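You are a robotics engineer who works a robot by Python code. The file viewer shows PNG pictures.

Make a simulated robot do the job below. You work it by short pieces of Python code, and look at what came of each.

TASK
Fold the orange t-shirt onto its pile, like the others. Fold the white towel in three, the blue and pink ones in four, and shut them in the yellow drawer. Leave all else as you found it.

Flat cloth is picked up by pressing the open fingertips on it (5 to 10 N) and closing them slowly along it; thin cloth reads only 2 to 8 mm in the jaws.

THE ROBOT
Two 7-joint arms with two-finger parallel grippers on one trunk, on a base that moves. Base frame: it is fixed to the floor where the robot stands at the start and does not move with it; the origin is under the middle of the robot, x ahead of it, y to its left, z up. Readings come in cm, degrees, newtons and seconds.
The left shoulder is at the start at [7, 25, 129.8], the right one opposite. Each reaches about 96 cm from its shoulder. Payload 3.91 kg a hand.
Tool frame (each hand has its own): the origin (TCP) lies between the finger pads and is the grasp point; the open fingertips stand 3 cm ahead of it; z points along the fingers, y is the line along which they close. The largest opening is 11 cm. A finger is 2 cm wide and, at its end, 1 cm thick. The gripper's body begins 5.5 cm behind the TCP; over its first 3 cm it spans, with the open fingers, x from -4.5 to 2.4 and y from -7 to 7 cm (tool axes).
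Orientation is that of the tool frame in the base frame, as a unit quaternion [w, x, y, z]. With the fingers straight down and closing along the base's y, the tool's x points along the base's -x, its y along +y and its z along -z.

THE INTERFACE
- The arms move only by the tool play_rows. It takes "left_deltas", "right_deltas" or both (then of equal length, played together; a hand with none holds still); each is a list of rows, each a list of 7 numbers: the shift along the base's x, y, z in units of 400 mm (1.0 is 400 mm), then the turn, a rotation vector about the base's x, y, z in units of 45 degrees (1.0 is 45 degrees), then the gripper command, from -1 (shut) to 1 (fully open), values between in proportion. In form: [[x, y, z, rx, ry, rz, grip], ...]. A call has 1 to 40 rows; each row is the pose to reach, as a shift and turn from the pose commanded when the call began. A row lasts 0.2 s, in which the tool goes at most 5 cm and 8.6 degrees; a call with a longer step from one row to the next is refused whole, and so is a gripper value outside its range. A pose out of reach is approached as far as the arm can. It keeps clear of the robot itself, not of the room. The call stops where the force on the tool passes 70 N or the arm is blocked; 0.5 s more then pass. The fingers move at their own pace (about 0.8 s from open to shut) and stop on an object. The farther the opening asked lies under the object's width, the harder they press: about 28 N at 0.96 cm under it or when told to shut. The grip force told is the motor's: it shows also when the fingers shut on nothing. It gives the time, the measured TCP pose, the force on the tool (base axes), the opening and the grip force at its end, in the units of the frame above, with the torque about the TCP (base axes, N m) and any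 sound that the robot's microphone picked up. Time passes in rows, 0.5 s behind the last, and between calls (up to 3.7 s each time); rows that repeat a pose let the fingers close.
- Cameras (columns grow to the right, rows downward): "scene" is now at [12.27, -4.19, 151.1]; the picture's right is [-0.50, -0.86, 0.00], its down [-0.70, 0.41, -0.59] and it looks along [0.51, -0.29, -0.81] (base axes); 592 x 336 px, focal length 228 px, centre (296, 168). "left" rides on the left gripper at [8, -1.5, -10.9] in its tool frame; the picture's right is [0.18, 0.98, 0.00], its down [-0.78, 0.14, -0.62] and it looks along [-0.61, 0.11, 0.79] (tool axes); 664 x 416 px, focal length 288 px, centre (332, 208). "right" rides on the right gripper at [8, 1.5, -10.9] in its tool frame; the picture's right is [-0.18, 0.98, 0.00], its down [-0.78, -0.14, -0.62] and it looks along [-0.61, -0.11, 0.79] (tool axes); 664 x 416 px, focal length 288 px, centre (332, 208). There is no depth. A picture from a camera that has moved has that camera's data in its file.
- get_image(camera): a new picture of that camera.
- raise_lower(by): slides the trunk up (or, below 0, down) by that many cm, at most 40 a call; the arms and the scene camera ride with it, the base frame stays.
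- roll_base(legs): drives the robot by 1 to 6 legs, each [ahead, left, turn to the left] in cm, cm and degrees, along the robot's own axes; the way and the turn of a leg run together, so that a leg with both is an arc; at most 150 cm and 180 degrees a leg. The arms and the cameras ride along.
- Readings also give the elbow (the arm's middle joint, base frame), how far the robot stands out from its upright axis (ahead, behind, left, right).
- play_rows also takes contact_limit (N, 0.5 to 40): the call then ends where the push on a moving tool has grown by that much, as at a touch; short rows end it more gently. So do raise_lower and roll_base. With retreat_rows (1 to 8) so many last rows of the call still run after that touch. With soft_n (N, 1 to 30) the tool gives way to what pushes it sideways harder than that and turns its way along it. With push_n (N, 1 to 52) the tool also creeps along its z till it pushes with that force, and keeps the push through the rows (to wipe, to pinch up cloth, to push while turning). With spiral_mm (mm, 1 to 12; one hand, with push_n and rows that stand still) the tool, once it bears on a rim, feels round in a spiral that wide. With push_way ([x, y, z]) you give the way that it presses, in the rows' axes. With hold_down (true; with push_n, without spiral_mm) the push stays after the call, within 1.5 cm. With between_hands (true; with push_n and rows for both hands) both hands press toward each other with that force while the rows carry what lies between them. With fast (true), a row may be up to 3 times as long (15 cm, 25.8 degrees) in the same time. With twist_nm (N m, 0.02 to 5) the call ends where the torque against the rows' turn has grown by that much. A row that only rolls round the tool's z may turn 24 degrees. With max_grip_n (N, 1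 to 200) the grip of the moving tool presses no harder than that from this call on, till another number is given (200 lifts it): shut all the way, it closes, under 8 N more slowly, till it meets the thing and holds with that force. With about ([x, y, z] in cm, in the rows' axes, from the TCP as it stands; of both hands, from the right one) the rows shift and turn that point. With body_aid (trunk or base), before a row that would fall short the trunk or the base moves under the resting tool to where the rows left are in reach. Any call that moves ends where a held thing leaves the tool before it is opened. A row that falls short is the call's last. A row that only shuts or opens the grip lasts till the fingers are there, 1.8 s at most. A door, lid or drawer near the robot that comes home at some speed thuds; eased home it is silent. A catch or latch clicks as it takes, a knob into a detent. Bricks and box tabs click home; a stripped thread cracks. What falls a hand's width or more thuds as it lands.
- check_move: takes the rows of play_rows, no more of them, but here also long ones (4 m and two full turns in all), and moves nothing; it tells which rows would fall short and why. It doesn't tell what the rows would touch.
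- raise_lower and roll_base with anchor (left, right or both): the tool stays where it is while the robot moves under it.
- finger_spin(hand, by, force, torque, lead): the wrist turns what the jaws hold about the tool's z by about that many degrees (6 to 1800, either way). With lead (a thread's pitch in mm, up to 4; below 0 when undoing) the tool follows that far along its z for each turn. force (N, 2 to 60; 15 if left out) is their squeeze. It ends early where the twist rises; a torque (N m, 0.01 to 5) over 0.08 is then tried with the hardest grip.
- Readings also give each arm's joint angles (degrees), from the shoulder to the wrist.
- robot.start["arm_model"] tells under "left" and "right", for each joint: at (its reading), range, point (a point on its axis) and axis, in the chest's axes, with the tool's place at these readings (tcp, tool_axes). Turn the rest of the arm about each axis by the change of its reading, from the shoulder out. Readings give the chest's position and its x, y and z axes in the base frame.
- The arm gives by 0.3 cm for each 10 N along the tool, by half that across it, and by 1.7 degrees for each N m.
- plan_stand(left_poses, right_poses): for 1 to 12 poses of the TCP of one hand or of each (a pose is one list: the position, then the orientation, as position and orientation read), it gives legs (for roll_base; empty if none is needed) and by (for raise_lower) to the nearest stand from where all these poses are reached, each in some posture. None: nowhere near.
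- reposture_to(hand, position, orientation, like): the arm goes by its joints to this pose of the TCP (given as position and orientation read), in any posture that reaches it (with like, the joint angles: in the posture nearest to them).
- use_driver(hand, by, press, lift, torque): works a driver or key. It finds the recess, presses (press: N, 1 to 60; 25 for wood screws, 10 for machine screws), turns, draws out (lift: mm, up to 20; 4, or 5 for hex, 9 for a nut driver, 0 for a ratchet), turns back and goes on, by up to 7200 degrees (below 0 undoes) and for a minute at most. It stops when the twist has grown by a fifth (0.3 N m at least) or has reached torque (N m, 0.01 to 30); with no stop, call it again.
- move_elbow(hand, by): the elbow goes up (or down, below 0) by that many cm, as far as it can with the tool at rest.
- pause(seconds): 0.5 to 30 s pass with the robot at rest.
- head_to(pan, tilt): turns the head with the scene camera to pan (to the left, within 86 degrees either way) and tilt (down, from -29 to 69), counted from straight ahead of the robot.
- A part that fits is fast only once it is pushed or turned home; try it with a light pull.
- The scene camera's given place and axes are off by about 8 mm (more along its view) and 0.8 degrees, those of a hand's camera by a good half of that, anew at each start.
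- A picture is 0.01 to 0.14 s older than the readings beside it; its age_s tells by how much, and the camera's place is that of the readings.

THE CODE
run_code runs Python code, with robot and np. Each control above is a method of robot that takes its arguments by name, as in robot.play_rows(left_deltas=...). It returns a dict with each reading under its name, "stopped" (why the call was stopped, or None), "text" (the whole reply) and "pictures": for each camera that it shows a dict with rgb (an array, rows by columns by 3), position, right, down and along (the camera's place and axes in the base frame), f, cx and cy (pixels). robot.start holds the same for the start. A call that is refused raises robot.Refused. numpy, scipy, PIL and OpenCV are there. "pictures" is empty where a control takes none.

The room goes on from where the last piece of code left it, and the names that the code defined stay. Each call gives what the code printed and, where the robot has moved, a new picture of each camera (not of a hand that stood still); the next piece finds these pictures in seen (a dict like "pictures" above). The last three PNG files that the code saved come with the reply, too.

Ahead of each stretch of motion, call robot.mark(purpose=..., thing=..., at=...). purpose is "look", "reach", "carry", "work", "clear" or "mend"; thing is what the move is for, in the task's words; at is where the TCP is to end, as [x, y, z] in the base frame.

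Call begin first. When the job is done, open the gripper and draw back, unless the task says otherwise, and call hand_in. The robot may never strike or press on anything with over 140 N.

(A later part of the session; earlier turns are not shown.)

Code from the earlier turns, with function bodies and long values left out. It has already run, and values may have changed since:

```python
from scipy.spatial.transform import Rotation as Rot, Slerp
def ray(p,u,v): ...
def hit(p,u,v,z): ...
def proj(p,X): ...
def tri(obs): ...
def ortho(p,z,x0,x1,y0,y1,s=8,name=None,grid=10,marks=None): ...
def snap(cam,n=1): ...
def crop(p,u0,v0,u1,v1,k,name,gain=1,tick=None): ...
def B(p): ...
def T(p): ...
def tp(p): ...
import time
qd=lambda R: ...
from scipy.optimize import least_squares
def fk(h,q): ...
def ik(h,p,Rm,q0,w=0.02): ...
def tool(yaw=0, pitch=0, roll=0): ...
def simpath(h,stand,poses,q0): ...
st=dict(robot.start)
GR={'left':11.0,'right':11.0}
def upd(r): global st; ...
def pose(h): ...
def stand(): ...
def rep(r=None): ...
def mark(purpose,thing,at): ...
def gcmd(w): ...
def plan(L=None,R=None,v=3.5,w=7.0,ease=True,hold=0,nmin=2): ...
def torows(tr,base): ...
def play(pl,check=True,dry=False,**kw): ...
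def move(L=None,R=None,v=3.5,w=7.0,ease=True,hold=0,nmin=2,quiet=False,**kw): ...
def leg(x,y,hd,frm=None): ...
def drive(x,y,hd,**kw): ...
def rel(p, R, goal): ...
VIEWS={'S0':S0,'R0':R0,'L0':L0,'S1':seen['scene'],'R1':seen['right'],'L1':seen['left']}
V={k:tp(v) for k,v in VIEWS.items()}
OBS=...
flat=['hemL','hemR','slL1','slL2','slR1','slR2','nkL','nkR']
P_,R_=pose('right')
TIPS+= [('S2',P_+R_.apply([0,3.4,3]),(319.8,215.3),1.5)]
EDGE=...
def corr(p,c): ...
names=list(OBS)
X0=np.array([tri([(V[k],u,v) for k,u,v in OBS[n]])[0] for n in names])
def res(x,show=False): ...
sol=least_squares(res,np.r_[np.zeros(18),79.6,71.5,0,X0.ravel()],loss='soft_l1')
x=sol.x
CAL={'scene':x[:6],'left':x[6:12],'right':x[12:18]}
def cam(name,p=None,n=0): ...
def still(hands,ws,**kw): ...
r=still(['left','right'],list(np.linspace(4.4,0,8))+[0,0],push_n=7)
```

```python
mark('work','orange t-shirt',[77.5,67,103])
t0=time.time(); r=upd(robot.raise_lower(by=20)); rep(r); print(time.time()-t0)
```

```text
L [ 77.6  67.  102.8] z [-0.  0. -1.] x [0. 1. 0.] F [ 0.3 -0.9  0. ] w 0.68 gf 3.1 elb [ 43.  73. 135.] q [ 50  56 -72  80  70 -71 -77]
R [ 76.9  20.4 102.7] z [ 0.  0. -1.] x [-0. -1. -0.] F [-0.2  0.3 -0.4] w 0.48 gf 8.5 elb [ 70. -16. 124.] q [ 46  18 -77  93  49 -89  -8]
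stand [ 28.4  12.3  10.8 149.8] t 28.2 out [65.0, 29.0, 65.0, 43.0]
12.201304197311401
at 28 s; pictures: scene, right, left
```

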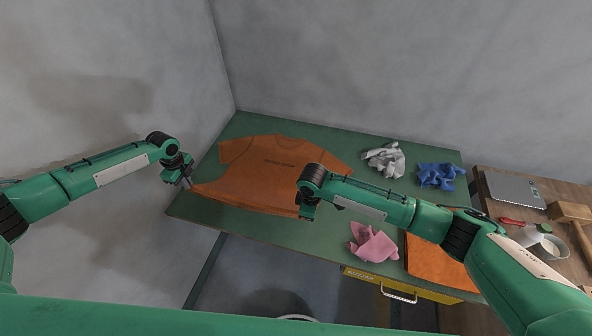

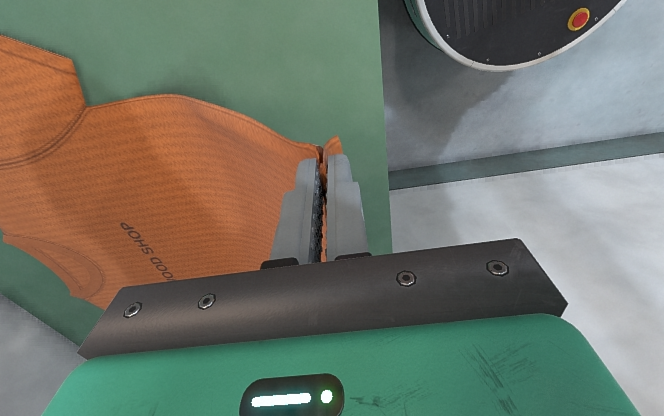

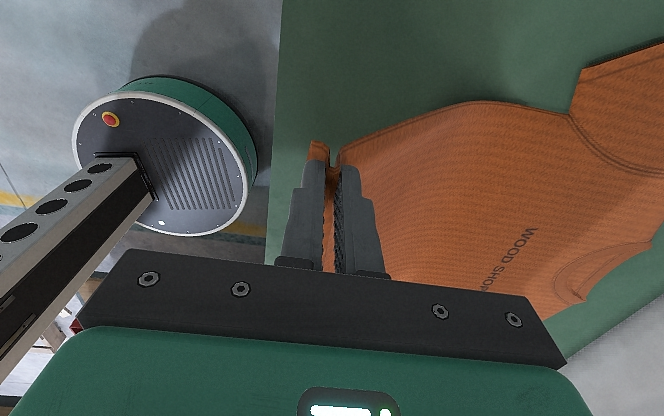

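```python
mark('work','orange t-shirt',[68,67,151])
t0=time.time()
move(L=[([73,67,125],tool(-90,25),0),([68,67,151],tool(-90,45),0)],R=[([73,20.3,125],tool(90,25),0),([68,20.3,151],tool(90,45),0)],v=3)
print(time.time()-t0)
```

```text
EXTRA ["left joints allow a turn about the tool's z of: [100.0, -240.0]", "right joints allow a turn about the tool's z of: [140.0, -200.0]"]
L [ 67.9  67.1 151. ] z [ 0.71 -0.   -0.7 ] x [-0.    1.   -0.01] F [-1.7 -1.6 -0.4] w 0.68 gf 2.6 elb [ 21.  77. 152.] q [ 68  96 -44 123  90 -66 -69]
R [ 67.9  20.2 151. ] z [ 0.7  -0.   -0.71] x [ 0. -1.  0.] F [-0.2 -0.2 -0.4] w 0.44 gf 8.5 elb [ 71. -11. 174.] q [128  12 -92 128  87 -98  34]
stand [ 28.4  12.3  10.8 149.8] t 33.2 out [53.0, 29.0, 73.0, 38.0]
23.444687128067017
at 33 s; pictures: scene, right, left
```

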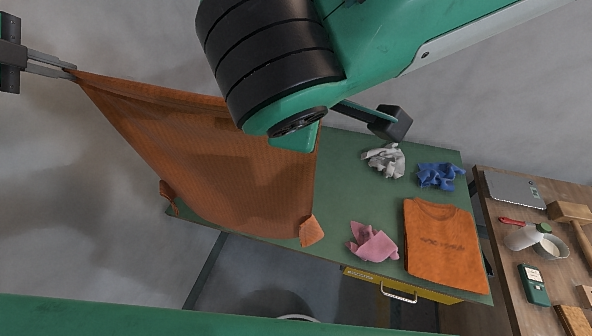

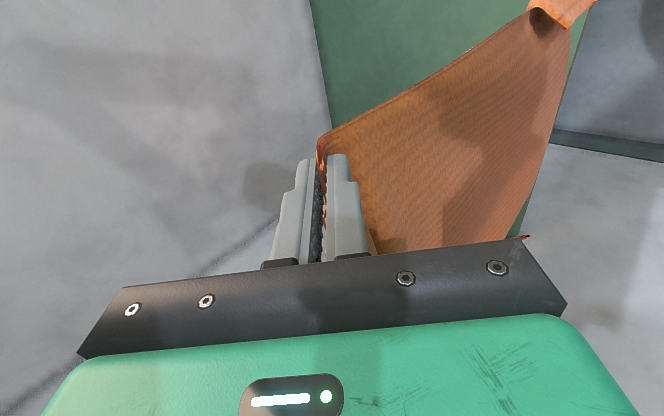

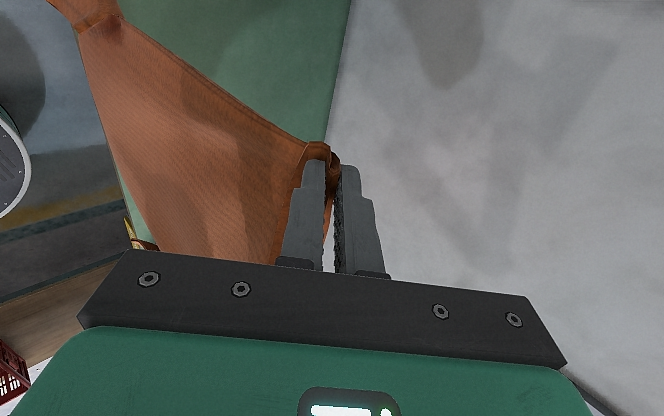

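```python
s=cam('scene',n=4); crop(s,140,150,350,270,6,'a.png',1.5,10)
ortho(s,80,55,100,0,90,10,'b.png')
P_=pose('left')
simpath('left',(28.4,12.3,10.8,149.8),[([80,67,140],tool(-90,35)),([95,67,124],tool(-90,30)),([105,67,114],tool(-90,30))],st['left_joint angles'])
simpath('left',(62,20,10.8,128),[([105,67,114],tool(-90,30)),([120,67,99],tool(-90,10)),([132,67,84],tool(-90,0)),([132,67,84],tool(-90,-20))],st['left_joint angles'])
simpath('right',(62,20,10.8,128),[([105,20,114],tool(90,30)),([120,20,99],tool(90,10)),([132,20,84],tool(90,0)),([132,20,84],tool(90,-20))],robot.start['right_joint angles'])
```

```text
left [ 80  67 140] err 0.0 [ 67.  74. -54. 108.  76. -72. -69.] elbow [ 35.  78. 146.]
left [ 95  67 124] err 0.0 [ 64.  50. -62.  76.  67. -64. -78.] elbow [ 49.  72. 139.]
left [105  67 114] err 0.0 [ 66.  29. -63.  39.  68. -53. -96.] elbow [ 59.  62. 136.]
left [105  67 114] err 0.0 [ 61.  80. -54. 127.  73. -74. -55.] elbow [ 64.  86. 125.]
left [120  67  99] err 0.0 [ 63.  51. -66.  89.  70. -83. -67.] elbow [ 82.  80. 117.]
left [132  67  84] err 0.0 [ 66.  19. -70.  29.  69. -76. -92.] elbow [ 96.  64. 113.]
left [132  67  84] err 4.0 [  70.    7.  -76.    6.   72.  -87. -102.] elbow [100.  56. 115.]
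right [105  20 114] err 0.0 [  83.   27.  -79.  137.   63. -113.   22.] elbow [112. -13. 124.]
right [120  20  99] err 0.0 [ 71.  32. -82. 104.  64. -90.  -9.] elbow [109. -16. 117.]
right [132  20  84] err 0.0 [ 64.  20. -82.  62.  69. -78. -36.] elbow [109.  -8. 112.]
right [132  20  84] err 0.0 [ 65.  10. -77.  38.  81. -91. -52.] elbow [110.  -1. 112.]
at 35 s; pictures: a.png, b.png
```

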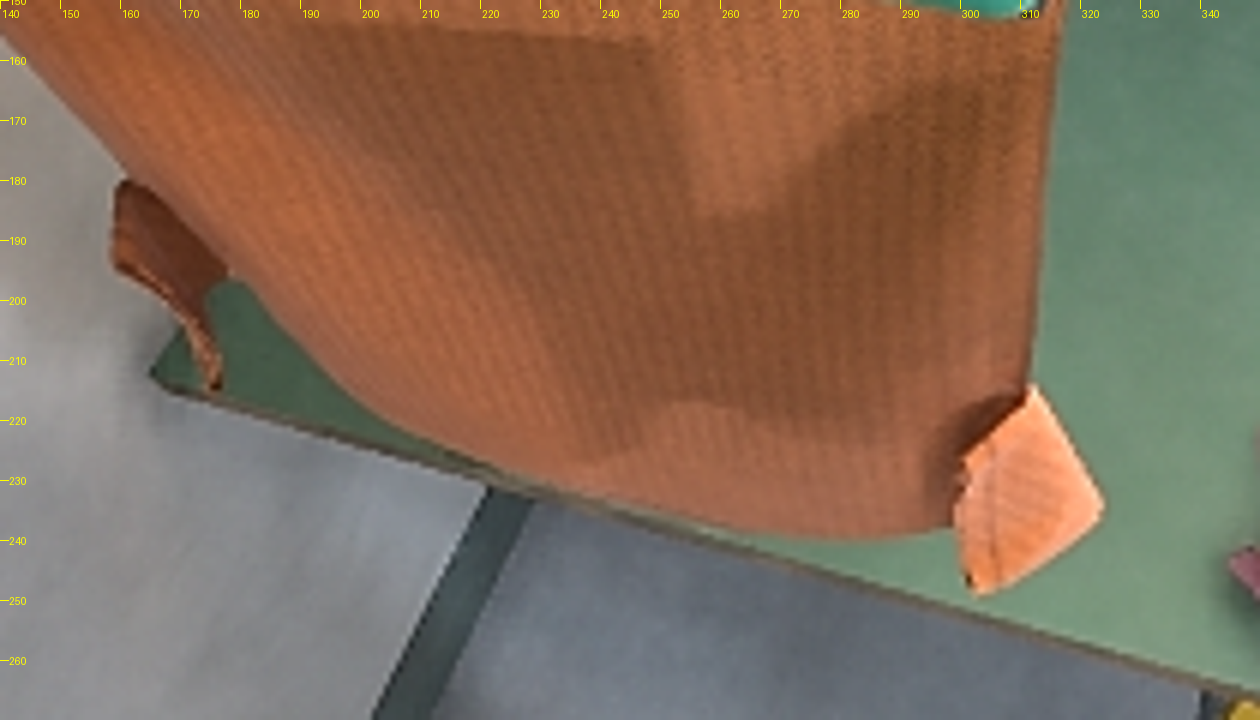

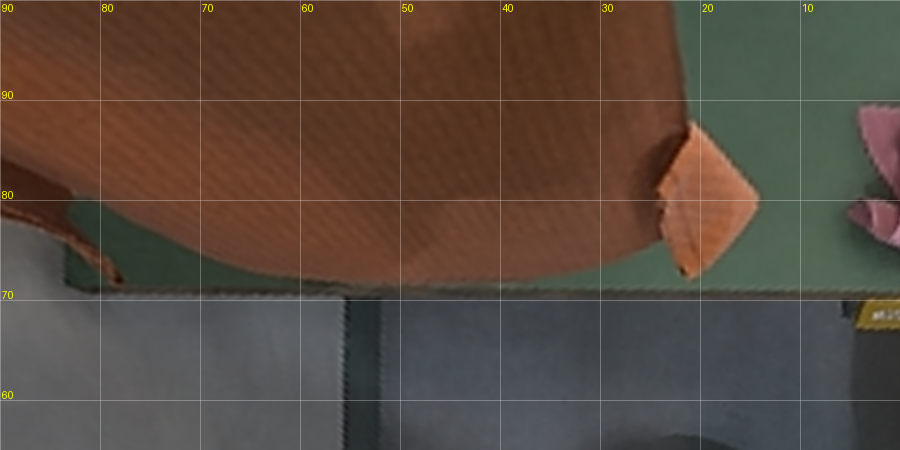

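```python
mark('work','orange t-shirt',[104,67,114])
path=[(63,151,36),(63,140,32),(80,132.5,28),(104,114,20)]
move(L=[([x,67,z],tool(-90,p),0) for x,z,p in path],R=[([x,20.3,z],tool(90,p),0) for x,z,p in path],v=2.6)
```

```text
EXTRA ["left joints allow a turn about the tool's z of: [70.0, -270.0]", "right joints allow a turn about the tool's z of: [230.0, -150.0]"]
L [104.  67. 114.] z [ 0.34  0.   -0.94] x [0. 1. 0.] F [-1.  -1.6 -0.5] w 0.68 gf 3.1 elb [ 61.  61. 137.] q [ 68  27 -63  34  68 -64 -97]
R [104.   20.3 114. ] z [ 0.35  0.   -0.94] x [-0. -1. -0.] F [-0.2  0.2 -0.4] w 0.44 gf 7.6 elb [ 80.  -9. 147.] q [  87   11 -114   64   77  -58  -17]
stand [ 28.4  12.3  10.8 149.8] t 41.0 out [89.0, 29.0, 51.0, 39.0]
at 41 s; pictures: scene, right, left
```

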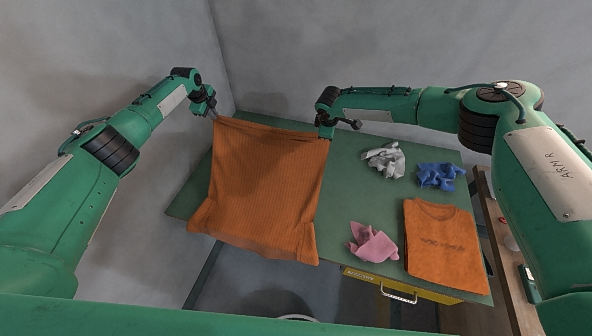

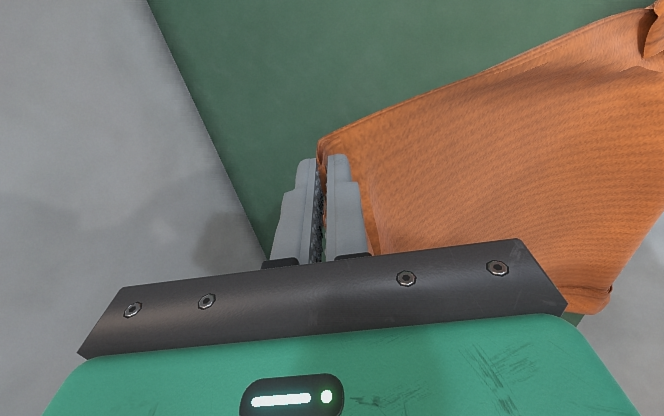

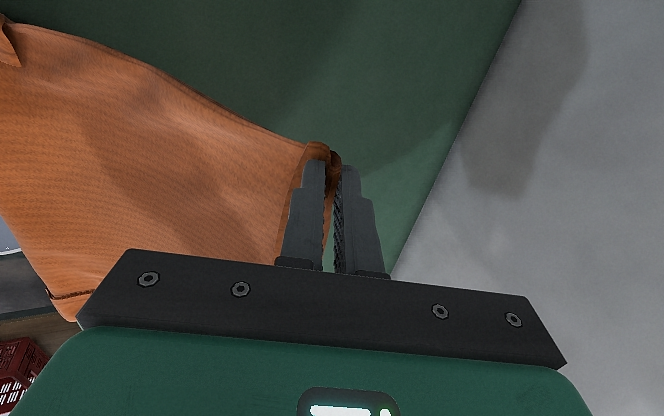

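```python
mark('work','orange t-shirt',[104,67,114])
r=upd(robot.raise_lower(by=-24,anchor='both')); rep(r)
r=drive(62,14,0,anchor='both')
```

```text
L [104.   67.  114.2] z [ 0.34  0.   -0.94] x [0. 1. 0.] F [-1.  -1.3 -0.3] w 0.68 gf 3.3 elb [ 61.  64. 124.] q [ 86  32 -63  44  70 -84 -92]
R [104.   20.3 114.1] z [ 0.35 -0.   -0.94] x [-0. -1.  0.] F [ 0.1 -0.2 -0.2] w 0.44 gf 7.5 elb [ 79. -12. 136.] q [ 105   14 -106   70   89  -75  -23]
stand [ 28.4  12.3  10.8 126. ] t 45.1 out [89.0, 29.0, 52.0, 41.0]
L [102.8  66.8 114.1] z [ 0.34 -0.   -0.94] x [-0.  1. -0.] F [-1.3 -1.6 -0.3] w 0.68 gf 3.0 elb [ 61.  78. 130.] q [ 64 104 -58 123  91 -74 -68]
R [102.8  20.2 114. ] z [ 0.35 -0.   -0.94] x [-0.01 -1.    0.  ] F [ 0.2 -0.2 -0.6] w 0.44 gf 7.6 elb [104. -15. 142.] q [ 114    8 -100  119   89  -80   21]
stand [ 60.7  13.6   0.3 125.8] t 52.4 out [52.0, 29.0, 72.0, 36.0]
at 52 s; pictures: scene, right, left
```

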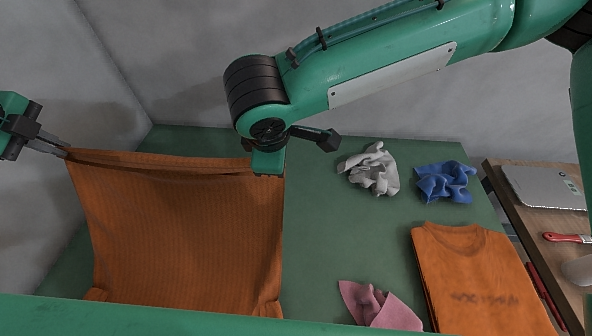

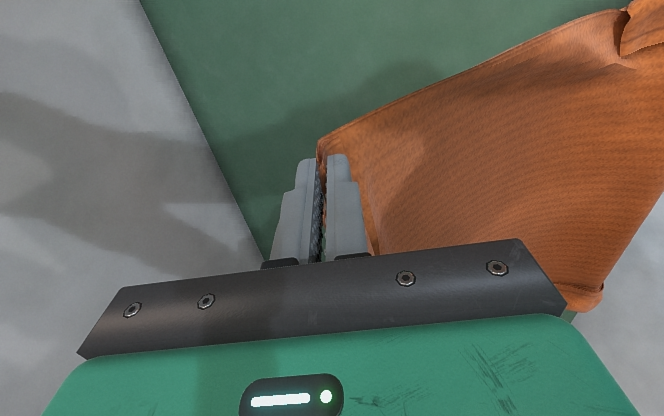

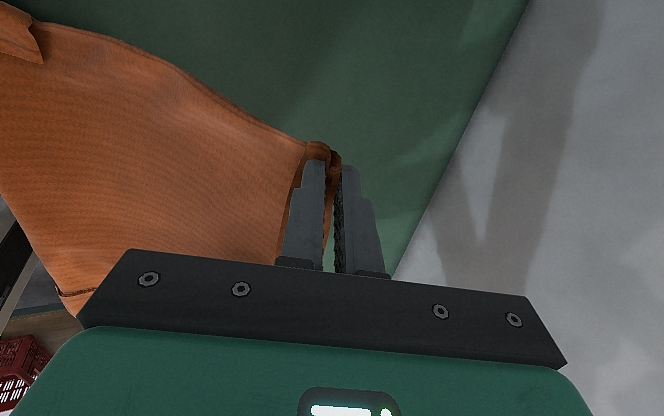

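```python
mark('work','orange t-shirt',[130.5,67.2,85])
path=[(117,101,8),(126,90,-3),(130.5,85,-8)]
Lp=[([x,67.2,z],tool(-90,p),0) for x,z,p in path];Rp=[([x,20.1,z],tool(90,p),0) for x,z,p in path]
move(L=Lp,R=Rp,v=2.6)
```

```text
EXTRA ["left joints allow a turn about the tool's z of: [70.0, -270.0]", "right joints allow a turn about the tool's z of: [220.0, -120.0]"]
L [130.6  67.2  84.9] z [-0.14  0.   -0.99] x [-0.  1.  0.] F [ 0.  -0.6 -0.2] w 0.68 gf 2.7 elb [ 97.  62. 113.] q [ 65  39 -68  37  73 -85 -94]
R [130.5  20.1  85. ] z [-0.13  0.   -0.99] x [ 0. -1. -0.] F [-0.3  0.1 -0.1] w 0.44 gf 7.5 elb [105.  -2. 116.] q [  76  -10 -105   31   98  -77  -50]
stand [ 60.7  13.6   0.3 125.8] t 57.3 out [79.0, 29.0, 64.0, 32.0]
at 57 s; pictures: scene, right, left
```

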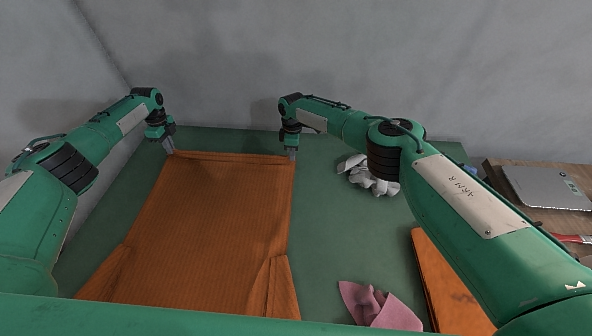

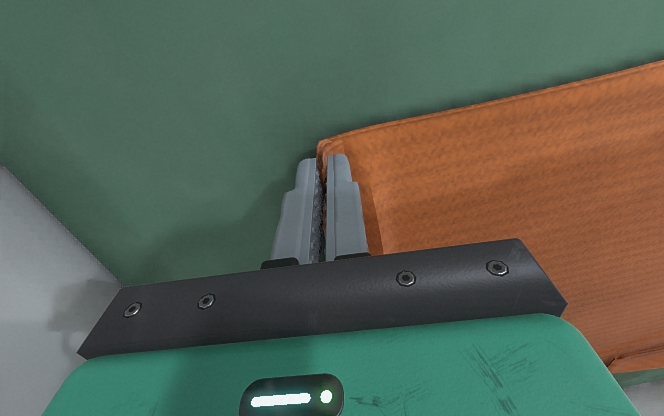

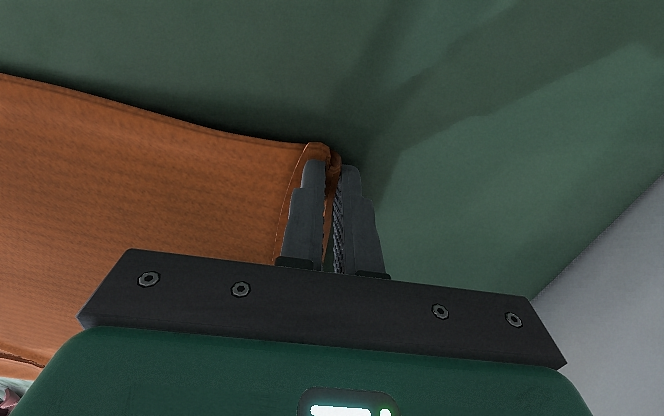

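```python
mark('clear','orange t-shirt',[122,64,97])
move(L=[([131.5,67.2,85.6],None,4),([131.5,67.2,89],None,6),([124,64,97],tool(-90,0),6)],R=[([131.5,20.1,85.6],None,4),([131.5,20.1,89],None,6),([124,14,97],tool(90,0),6)],v=2.5)
s=cam('scene',n=3); ortho(s,80.3,75,150,-10,90,10,'b.png')
```

```text
EXTRA ["left joints allow a turn about the tool's z of: [90.0, -250.0]", "right joints allow a turn about the tool's z of: [200.0, -140.0]"]
L [124.   64.   97.1] z [-0.   -0.01 -1.  ] x [ 0.    1.   -0.01] F [0.  0.5 0.2] w 5.98 gf 0.1 elb [ 87.  72. 117.] q [ 64  59 -65  79  77 -90 -74]
R [123.9  14.   97. ] z [-0.01  0.   -1.  ] x [-0.01 -1.   -0.  ] F [-0.4 -0.8  0.3] w 6.02 gf 0.1 elb [107. -18. 126.] q [  92   12 -107   78   95  -74  -24]
stand [ 60.7  13.6   0.3 126. ] t 60.5 out [69.0, 29.0, 66.0, 39.0]
at 61 s; pictures: scene, right, left, b.png
```

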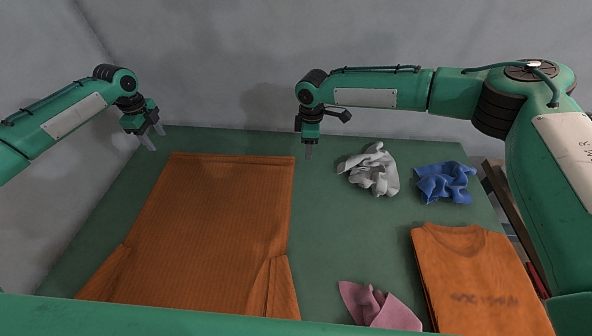

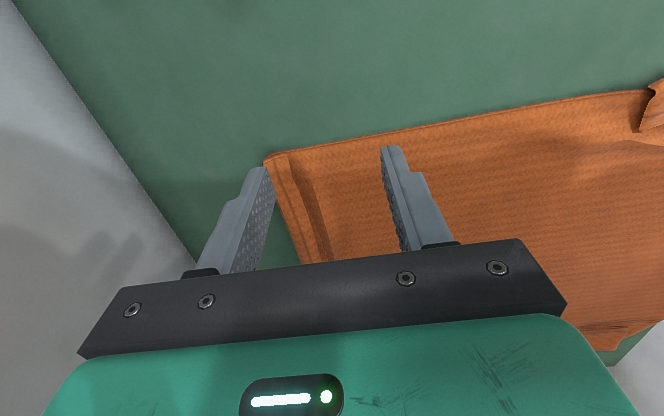

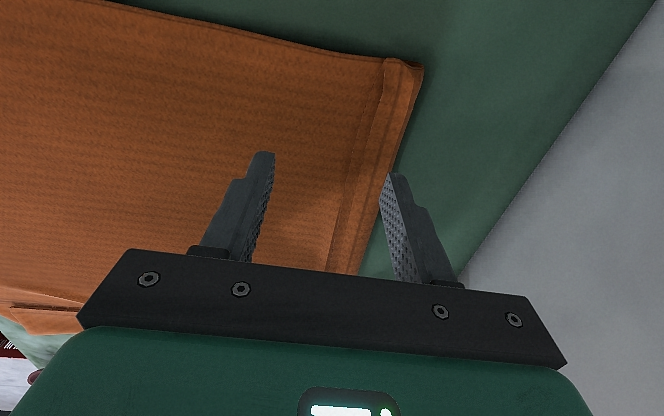

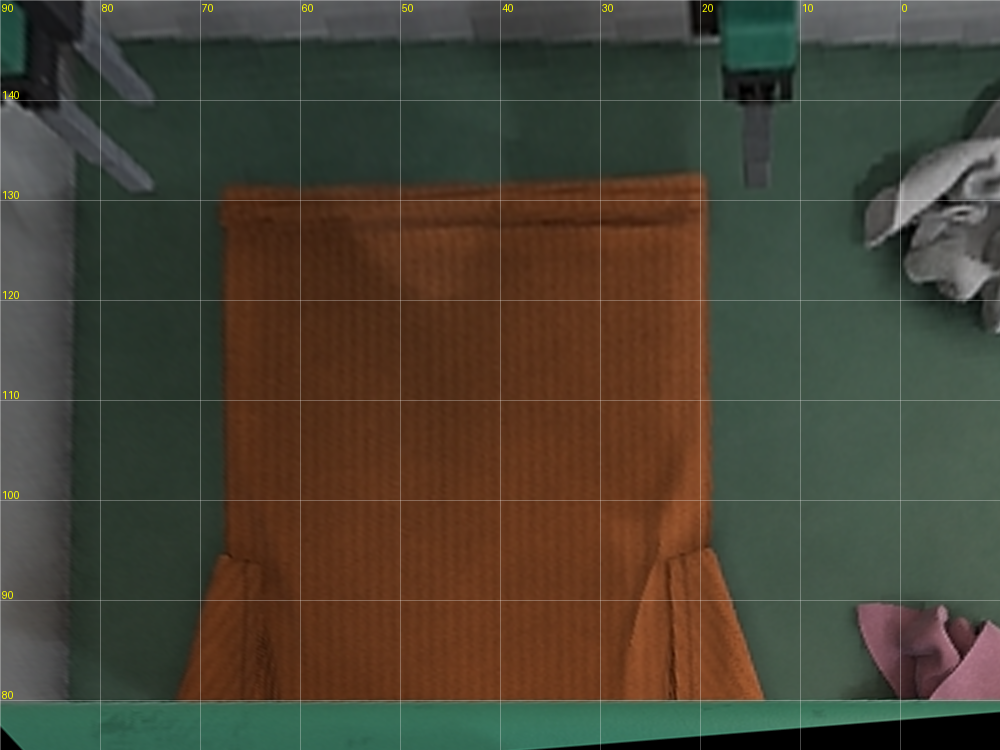

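```python
G=(63.5,24,0)
a=rel([124,56.5,90],tool(0,5),G); b=rel([124,30.5,90],tool(0,5),G)
mark('mend','orange t-shirt',[124,56.5,84])
move(L=[(a[0],a[1],11)],R=[(b[0],b[1],11)],v=3.5,w=7.5)
```

```text
EXTRA ["left joints allow a turn about the tool's z of: [210.0, -160.0]", "right joints allow a turn about the tool's z of: [100.0, -240.0]"]
L [121.1  46.4  90. ] z [ 0.08  0.   -1.  ] x [-1.   -0.01 -0.08] F [-0.2  0.1  0. ] w 10.88 gf 0.0 elb [ 89.  68. 110.] q [ 53  50 -63  96  64 -86  40]
R [121.1  20.5  90. ] z [ 0.08 -0.   -1.  ] x [-1.   -0.01 -0.08] F [-0.3 -0.4  0.2] w 10.91 gf 0.1 elb [107. -12. 123.] q [  88    4 -113   77   88  -66   75]
stand [ 60.7  13.6   0.3 125.8] t 64.0 out [65.0, 29.0, 63.0, 33.0]
at 64 s; pictures: scene, right, left
```

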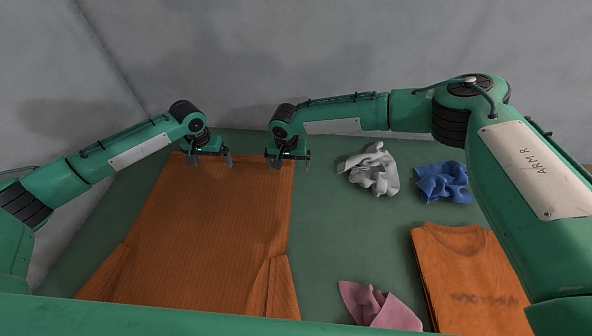

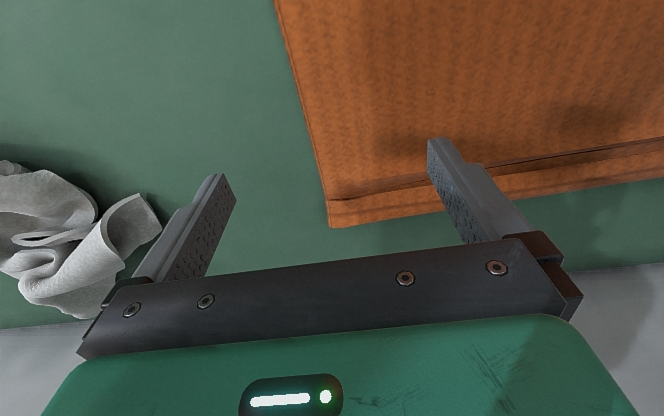

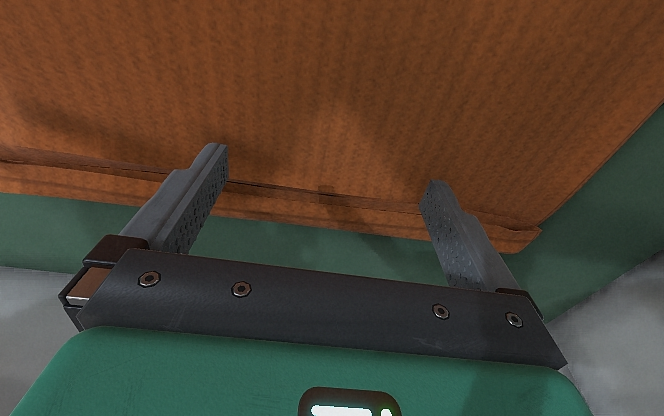

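```python
mark('mend','orange t-shirt',[124,56.5,83.5])
drive(64.5,15,10)
move(L=[([123.5,56.5,84.3],tool(0,4),11)],R=[([123.5,30.5,84.3],tool(0,4),11)],v=3,quiet=True)
r=move(L=[([123.5,56.5,82.6],)],R=[([123.5,30.5,82.6],)],v=0.3,ease=False,contact_limit=1.5)
```

```text
L [118.3  57.6  90. ] z [ 0.08  0.02 -1.  ] x [-0.98 -0.18 -0.08] F [-0.1 -0.4  0.5] w 10.88 gf 0.0 elb [ 83.  74. 110.] q [ 53  50 -63  96  64 -86  40]
R [122.9  32.1  90. ] z [ 0.09  0.01 -1.  ] x [-0.98 -0.18 -0.09] F [-0.  -0.8  0. ] w 10.91 gf 0.0 elb [115.  -2. 123.] q [  88    4 -113   77   88  -66   75]
stand [ 64.2  15.1   9.9 125.8] t 65.7 out [65.0, 29.0, 63.0, 33.0]
STOPPED: stopped in row 6 (left hand): the force on the tool changed by as much as was asked; the commanded pose now lies on the row's line, as far along as the tool got
EXTRA ["left joints allow a turn about the tool's z of: [200.0, -200.0]", "right joints allow a turn about the tool's z of: [90.0, -250.0]", "stopped in row 6 (left hand): the force on the tool changed by as much as was asked; the commanded pose now lies on the row's line, as far along as the tool got"]
L [123.5  56.6  83.2] z [ 0.07 -0.   -1.  ] x [-1.    0.   -0.07] F [-0.2 -0.5  1.3] w 10.88 gf 0.1 elb [ 88.  70. 108.] q [ 53  41 -66  80  62 -80  24]
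R [123.5  30.5  83.1] z [ 0.07 -0.   -1.  ] x [-1.    0.   -0.07] F [-0.2 -0.2  1.1] w 10.91 gf 0.1 elb [114.  -2. 119.] q [  81    3 -115   72   85  -63   83]
stand [ 64.2  15.    9.8 125.8] t 68.8 out [70.0, 29.0, 58.0, 34.0]
at 69 s; pictures: scene, right, left
```

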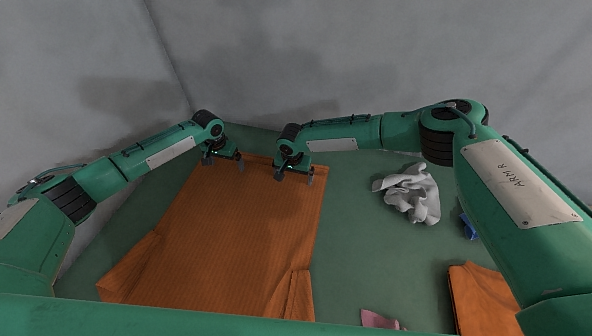

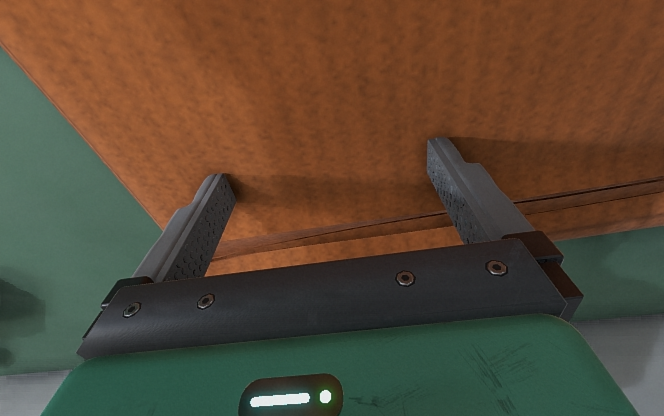

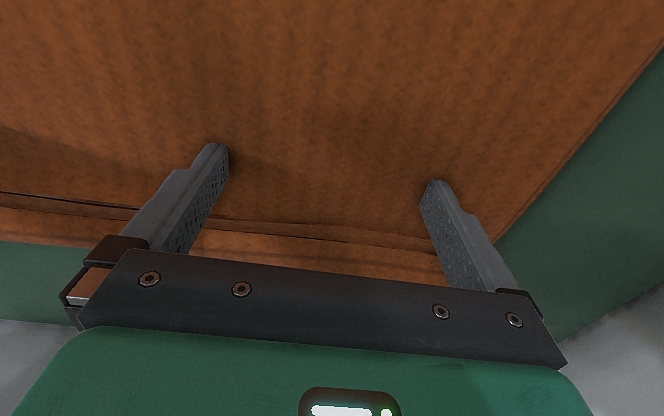

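```python
mark('mend','orange t-shirt',[137,56.5,88])
move(L=[([124,56.5,83.42],),([131,56.5,83.45],),([136,56.5,83.6],tool(0,8)),([137.5,56.5,85],tool(0,9)),([136,56.5,90],tool(0,9))],R=[([124,30.5,83.35],),([131,30.5,83.4],),([136,30.5,83.55],tool(0,8)),([137.5,30.5,85],tool(0,9)),([136,30.5,90],tool(0,9))],v=1.3)
s=cam('scene',n=3); ortho(s,80.3,75,150,-10,90,10,'b.png')
```

```text
EXTRA ["left joints allow a turn about the tool's z of: [190.0, -200.0]", "right joints allow a turn about the tool's z of: [110.0, -230.0]"]
L [136.   56.4  90. ] z [ 0.15  0.   -0.99] x [-0.99 -0.   -0.15] F [-0.3 -0.7  0.1] w 10.88 gf 0.1 elb [ 96.  64. 111.] q [ 65  28 -64  57  62 -80  15]
R [136.1  30.6  90. ] z [ 0.15  0.   -0.99] x [-0.99  0.   -0.15] F [-0.  -0.3  0.1] w 10.91 gf 0.0 elb [114.   1. 121.] q [  84    0 -110   52   90  -66   65]
stand [ 64.2  15.    9.8 125.7] t 72.8 out [82.0, 29.0, 51.0, 31.0]
at 73 s; pictures: scene, right, left, b.png
```

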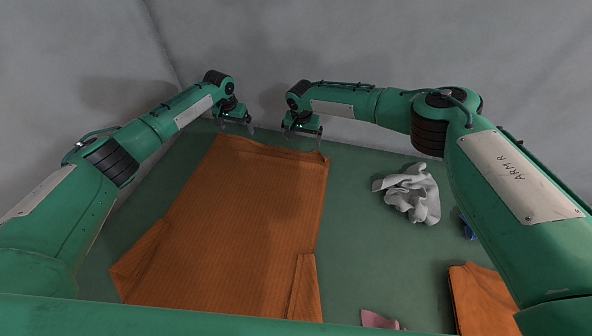

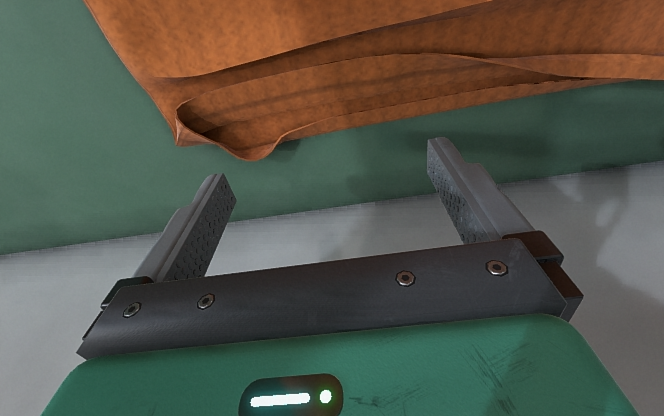

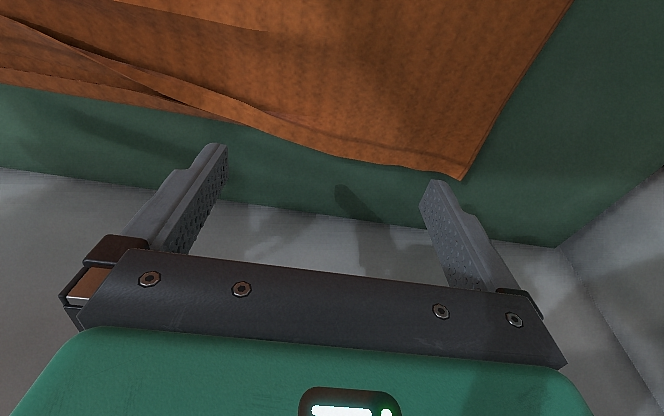

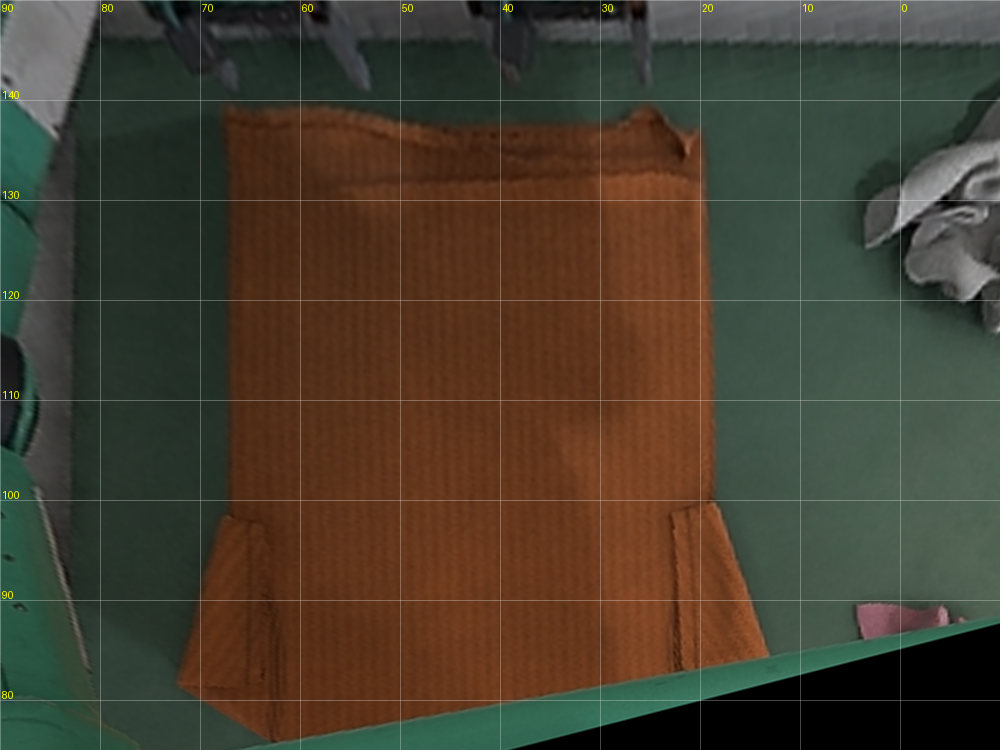

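```python
r_=cam('right',n=2); l_=cam('left',n=2)
crop(r_,100,0,664,200,2.6,'a.png',1.5)
ortho(r_,80.4,122,145,12,52,30,'b.png',grid=5); ortho(l_,80.4,122,145,36,76,30,'c.png',grid=5)
```

```text
at 73 s; pictures: a.png, b.png, c.png
```

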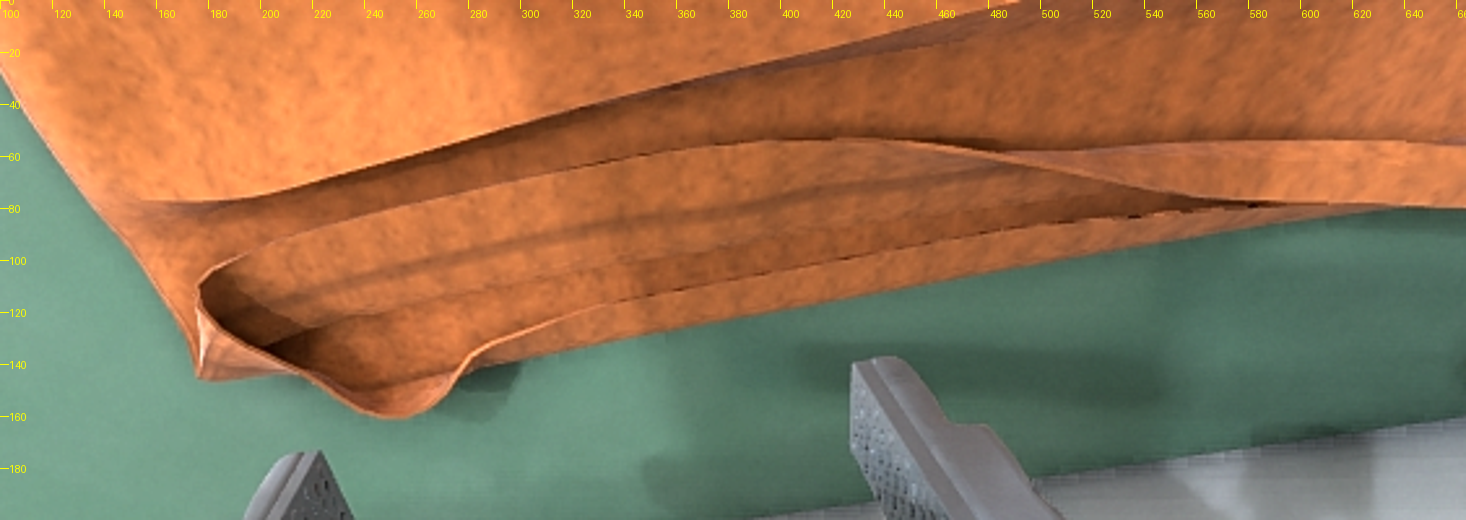

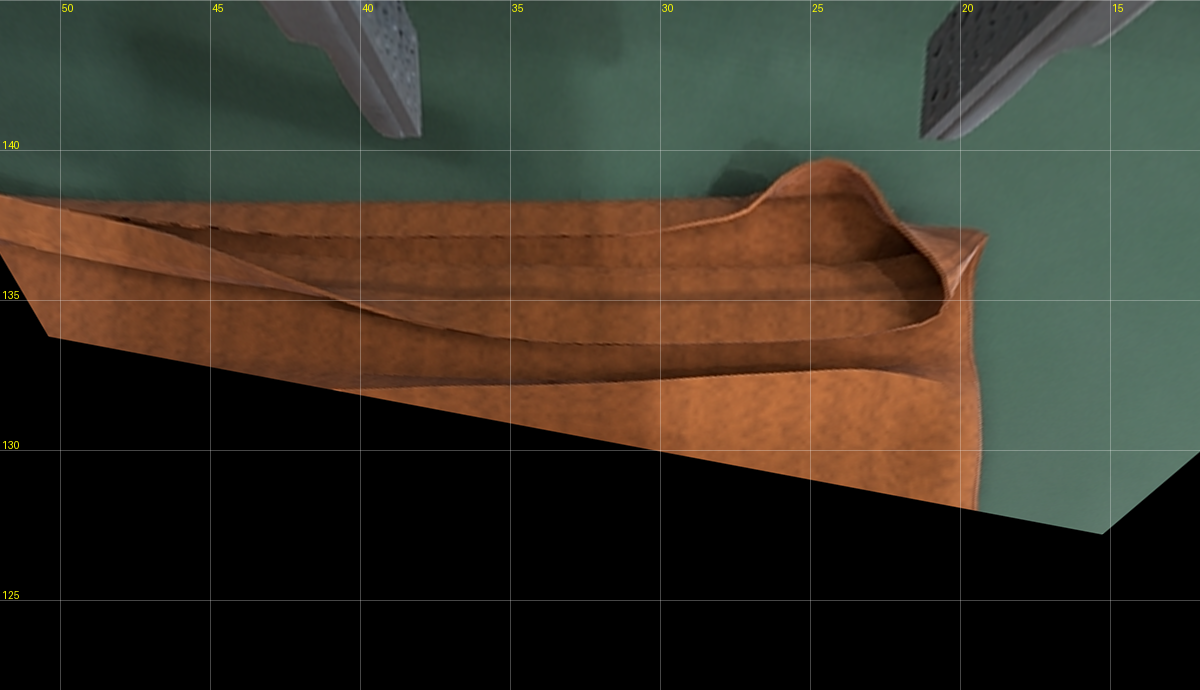

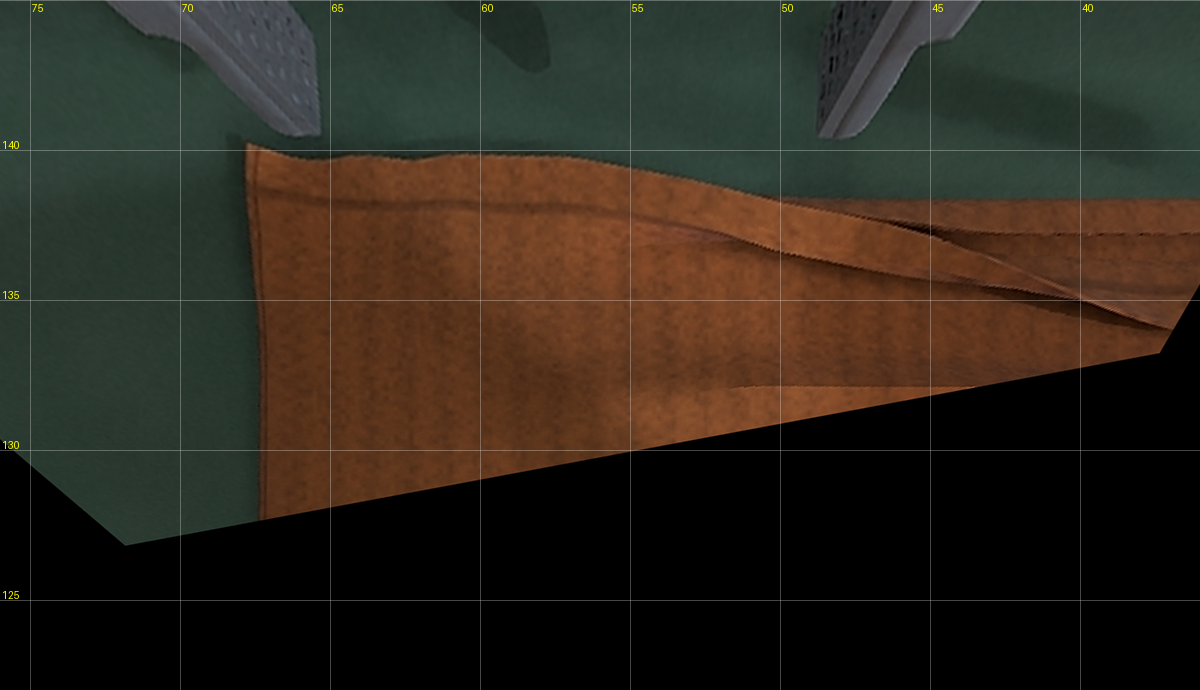

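```python
def test(G,Lp=None,Rp=None):
    s=stand(); dz=s[3]-G[3]; d={}
    for h,x in (('left',Lp),('right',Rp)):
        if x:
            tr=[]
            for p,R_ in x:
                a,b=rel(p,R_,G); tr.append((a+[0,0,dz],b,5))
            d[h+'_deltas']=torows(tr,pose(h))
    try: return robot.check_move(**d)['text']
    except robot.Refused as e: return 'refused '+str(e)
Lp=[([134,21,97],tool(0,15)),([137,21,83],tool(0,15)),([137,30,93],tool(0,15,-20)),([137,42,85],tool(0,15,-45))]
Rp=[([80,16,97],tool(0,0)),([80,16,83],tool(0,0)),([80,30,96],tool(0,0,-15)),([80,45,86],tool(0,0,-30))]
for G in [(50,24,-30,124),(50,20,-20,124),(48,22,-30,128),(46,22,-35,122),(50,18,-10,124)]:
    print(G,test(G,Lp,Rp)[:400])
Rp=[([134,66,97],tool(0,15)),([137,66,83],tool(0,15)),([137,57,93],tool(0,15,20)),([137,45,85],tool(0,15,45))]
Lp=[([80,69,97],tool(0,0)),([80,69,83],tool(0,0)),([80,57,96],tool(0,0,15)),([80,42,86],tool(0,0,30))]
for G in [(58,30,55,124),(54,32,45,124),(56,28,45,128),(52,34,55,124),(55,25,60,124)]:
    print(G,test(G,Lp,Rp)[:400])
```

```text
(50, 24, -30, 124) right hand would fall short: row 3, 4 (row 3: the arm would meet the robot's body; short by 7.8 cm and 6.0 degrees; no clear posture reaches the last pose from here; it does with the base -21.2 cm ahead and 21.2 to the left; with body_aid the robot looks for a place from which the rows are in reach)
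(50, 20, -20, 124) right hand would fall short: row 3, 4 (row 3: the arm would meet the robot's body; short by 6.7 cm and 6.0 degrees; no clear posture reaches the last pose from here; it does with the base -21.2 cm ahead and 21.2 to the left; with body_aid the robot looks for a place from which the rows are in reach)
(48, 22, -30, 128) right hand would fall short: row 3, 4 (row 3: the arm would meet the robot's body; short by 3.6 cm and 3.0 degrees; no clear posture reaches the last pose from here; it does with the base -21.2 cm ahead and 21.2 to the left; with body_aid the robot looks for a place from which the rows are in reach)
(46, 22, -35, 122) right hand would fall short: row 3, 4 (row 3: the arm would meet the robot's body; short by 6.1 cm and 5.0 degrees; no clear posture reaches the last pose from here; it does with the base -21.2 cm ahead and 21.2 to the left; with body_aid the robot looks for a place from which the rows are in reach)
(50, 18, -10, 124) left hand would fall short: row 4 (row 4: the arm would meet the other arm; short by 2.4 cm and 4.0 degrees; the last pose is in reach with the trunk moved by -5.0 cm; with body_aid the robot looks for a place from which the rows are in reach)
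right hand would fall short: row 4 (row 4: the arm would meet the robot's body; short by 14.1 cm and 11.0 degrees; no clear posture reaches the last pose fr
(58, 30, 55, 124) left hand would fall short: row 4 (row 4: the arm would meet the robot's body; short by 5.6 cm and 5.0 degrees; the last pose is in reach with the trunk moved by 5.0 cm; with body_aid the robot looks for a place from which the rows are in reach)
(54, 32, 45, 124) left hand would fall short: row 4 (row 4: the arm would meet the robot's body; short by 0.6 cm and 0.0 degrees; the last pose is in reach with the trunk moved by 5.0 cm; with body_aid the robot looks for a place from which the rows are in reach)
(56, 28, 45, 128) right hand would fall short: row 2 (row 2: the arm is stretched; short by 2.0 cm and 0.0 degrees; another posture of the arm reaches the last pose; with body_aid the robot looks for a place from which the rows are in reach)
(52, 34, 55, 124) left hand would fall short: row 4 (row 4: the arm would meet the robot's body; short by 4.5 cm and 4.0 degrees; the last pose is in reach with the trunk moved by -50.0 cm; with body_aid the robot looks for a place from which the rows are in reach)
(55, 25, 60, 124) every row is in reach
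at 73 s; pictures: scene
```

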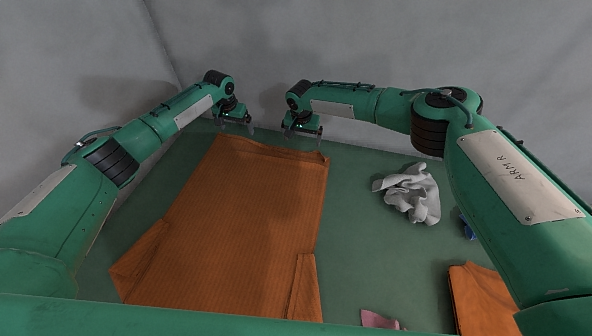

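```python
Lp=[([134,21,97],tool(0,15)),([137,21,83],tool(0,15)),([137,30,93],tool(0,15,-20)),([137,42,85],tool(0,15,-45))]
Rp=[([80,16,97],tool(0,0)),([80,16,83],tool(0,0)),([80,30,96],tool(0,0,-15)),([80,45,86],tool(0,0,-30))]
for G in [(52,46,-50,124),(55,50,-60,124),(50,40,-45,126),(52,44,-45,128),(54,48,-50,128),(48,36,-40,126)]:
    print(G,test(G,Lp,Rp)[:250])
    print('  ',[round(np.linalg.norm(p-19*R_.apply([0,0,1])-(np.array([G[0],G[1],G[3]])+Rot.from_euler('z',G[2],degrees=True).apply([6.6,25.2,0]))),1) for p,R_ in Lp])
```

```text
(52, 46, -50, 124) right hand would fall short: row 4 (row 4: the arm would meet the robot's body; short by 13.4 cm and 12.0 degrees; no clear posture reaches the last pose from here; it does with the base -7.1 cm ahead and 7.1 to the left; it does with the tool turned
   [np.float64(65.2), np.float64(70.8), np.float64(62.0), np.float64(63.6)]
(55, 50, -60, 124) right hand would fall short: row 4 (row 4: the arm would meet the robot's body; short by 13.5 cm and 12.0 degrees; the last pose is in reach with the trunk moved by -60.0 cm; with body_aid the robot looks for a place from which the rows are in reach)
   [np.float64(61.3), np.float64(67.1), np.float64(57.8), np.float64(59.4)]
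(50, 40, -45, 126) right hand would fall short: row 4 (row 4: the arm would meet the robot's body; short by 16.2 cm and 14.0 degrees; no clear posture reaches the last pose from here; it does with the base -14.1 cm ahead and 14.1 to the left; with body_aid the robot lo
   [np.float64(66.0), np.float64(72.1), np.float64(64.1), np.float64(67.2)]
(52, 44, -45, 128) right hand would fall short: row 4 (row 4: the arm would meet the robot's body; short by 7.9 cm and 7.0 degrees; no clear posture reaches the last pose from here; it does with the base -7.1 cm ahead and 7.1 to the left; it does with the tool turned b
   [np.float64(66.7), np.float64(73.0), np.float64(64.0), np.float64(66.3)]
(54, 48, -50, 128) right hand would fall short: row 4 (row 4: the arm would meet the robot's body; short by 8.5 cm and 7.0 degrees; the last pose is in reach with the trunk moved by -60.0 cm; with body_aid the robot looks for a place from which the rows are in reach)
   [np.float64(65.4), np.float64(71.7), np.float64(61.9), np.float64(63.6)]
(48, 36, -40, 126) right hand would fall short: row 4 (row 4: the arm would meet the robot's body; short by 16.1 cm and 14.0 degrees; no clear posture reaches the last pose from here; it does with the base -14.1 cm ahead and 14.1 to the left; with body_aid the robot lo
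   [np.float64(67.8), np.float64(73.9), np.float64(66.7), np.float64(70.2)]
at 73 s; pictures: scene
```

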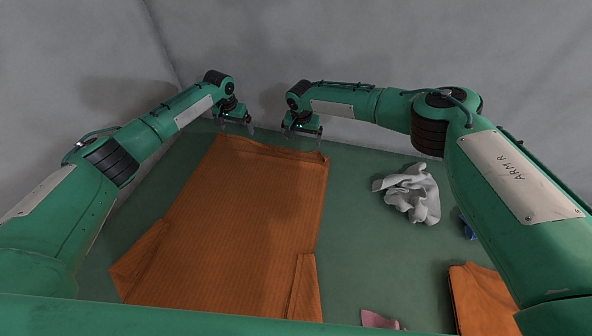

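```python
def sweep(x,y,hd):
    s=stand(); l=leg(x,y,hd); out=[]
    pts=[T(st[h+k]) for h in ('left','right') for k in ('_elbow','_position')]
    for f in np.linspace(0,1,12):
        t=np.radians(l[2])*f; d=np.array(l[:2])*f
        if abs(t)>1e-6: d=np.array([[np.sin(t),np.cos(t)-1],[1-np.cos(t),np.sin(t)]])/t@d
        c=np.r_[s[:2],0]+Rot.from_euler('z',s[2],degrees=True).apply([d[0],d[1],0])
        out.append([c]+[c+Rot.from_euler('z',t).apply(p-np.r_[s[:2],0]) for p in pts])
    out=np.array(out)
    print('sweep [base,Lelb,Lhand,Relb,Rhand] ymax',out[:,:,1].max(0).round(0),'ymin',out[:,:,1].min(0).round(0),'xmax',out[:,:,0].max(0).round(0))
    return out
def go(x,y,hd,**kw):
    o=sweep(x,y,hd)
    if 'anchor' not in kw and (o[:,1,1].max()>76.5 or o[:,2,1].max()>76 or o[:,[2,4],0].max()>141): raise RuntimeError('too near a wall')
    return drive(x,y,hd,**kw)
G=(50,44,-45)
a=rel([132,21,98],tool(0,15),G); b=rel([80,15,98],tool(0,0),G)
mark('reach','orange t-shirt',[132,21,98])
move(L=[(a[0],a[1],4)],R=[(b[0],b[1],5)],v=4,w=7.5)
go(*G)
r=upd(robot.head_to(pan=25,tilt=58))
```

```text
EXTRA ["left joints allow a turn about the tool's z of: [240.0, -160.0]", "right joints allow a turn about the tool's z of: [120.0, -220.0]"]
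L [130.3  68.9  98. ] z [ 0.15  0.21 -0.97] x [-0.56 -0.79 -0.26] F [-0.5 -0.3 -0.1] w 3.91 gf 0.1 elb [ 91.  71. 113.] q [ 64  41 -58  70  53 -90  66]
R [105.2  22.8  98.1] z [ 0.  0. -1.] x [-0.57 -0.82 -0.  ] F [-0.4 -0.3  0.3] w 4.93 gf 0.0 elb [115. -10. 130.] q [  97   16 -111  118   87  -70   56]
stand [ 64.2  15.    9.8 126. ] t 75.6 out [79.0, 29.0, 58.0, 41.0]
sweep [base,Lelb,Lhand,Relb,Rhand] ymax [ 44.  71.  69. -10.  23.] ymin [ 15.  55.  21. -18.  15.] xmax [ 64. 111. 137. 115. 105.]
L [131.6  20.8  98. ] z [ 0.26 -0.   -0.97] x [-0.97  0.01 -0.26] F [-0.9  0.3  0.1] w 3.91 gf 0.1 elb [110.  54. 114.] q [ 64  41 -58  70  53 -90  66]
R [79.5 15.  98. ] z [-0.  0. -1.] x [-1.  0.  0.] F [-0.4 -0.1  0.4] w 4.93 gf 0.0 elb [ 58. -12. 130.] q [  97   16 -111  117   87  -70   56]
stand [ 49.6  44.5 -45.6 126. ] t 78.5 out [79.0, 29.0, 58.0, 41.0]
at 80 s; pictures: scene, right, left
```

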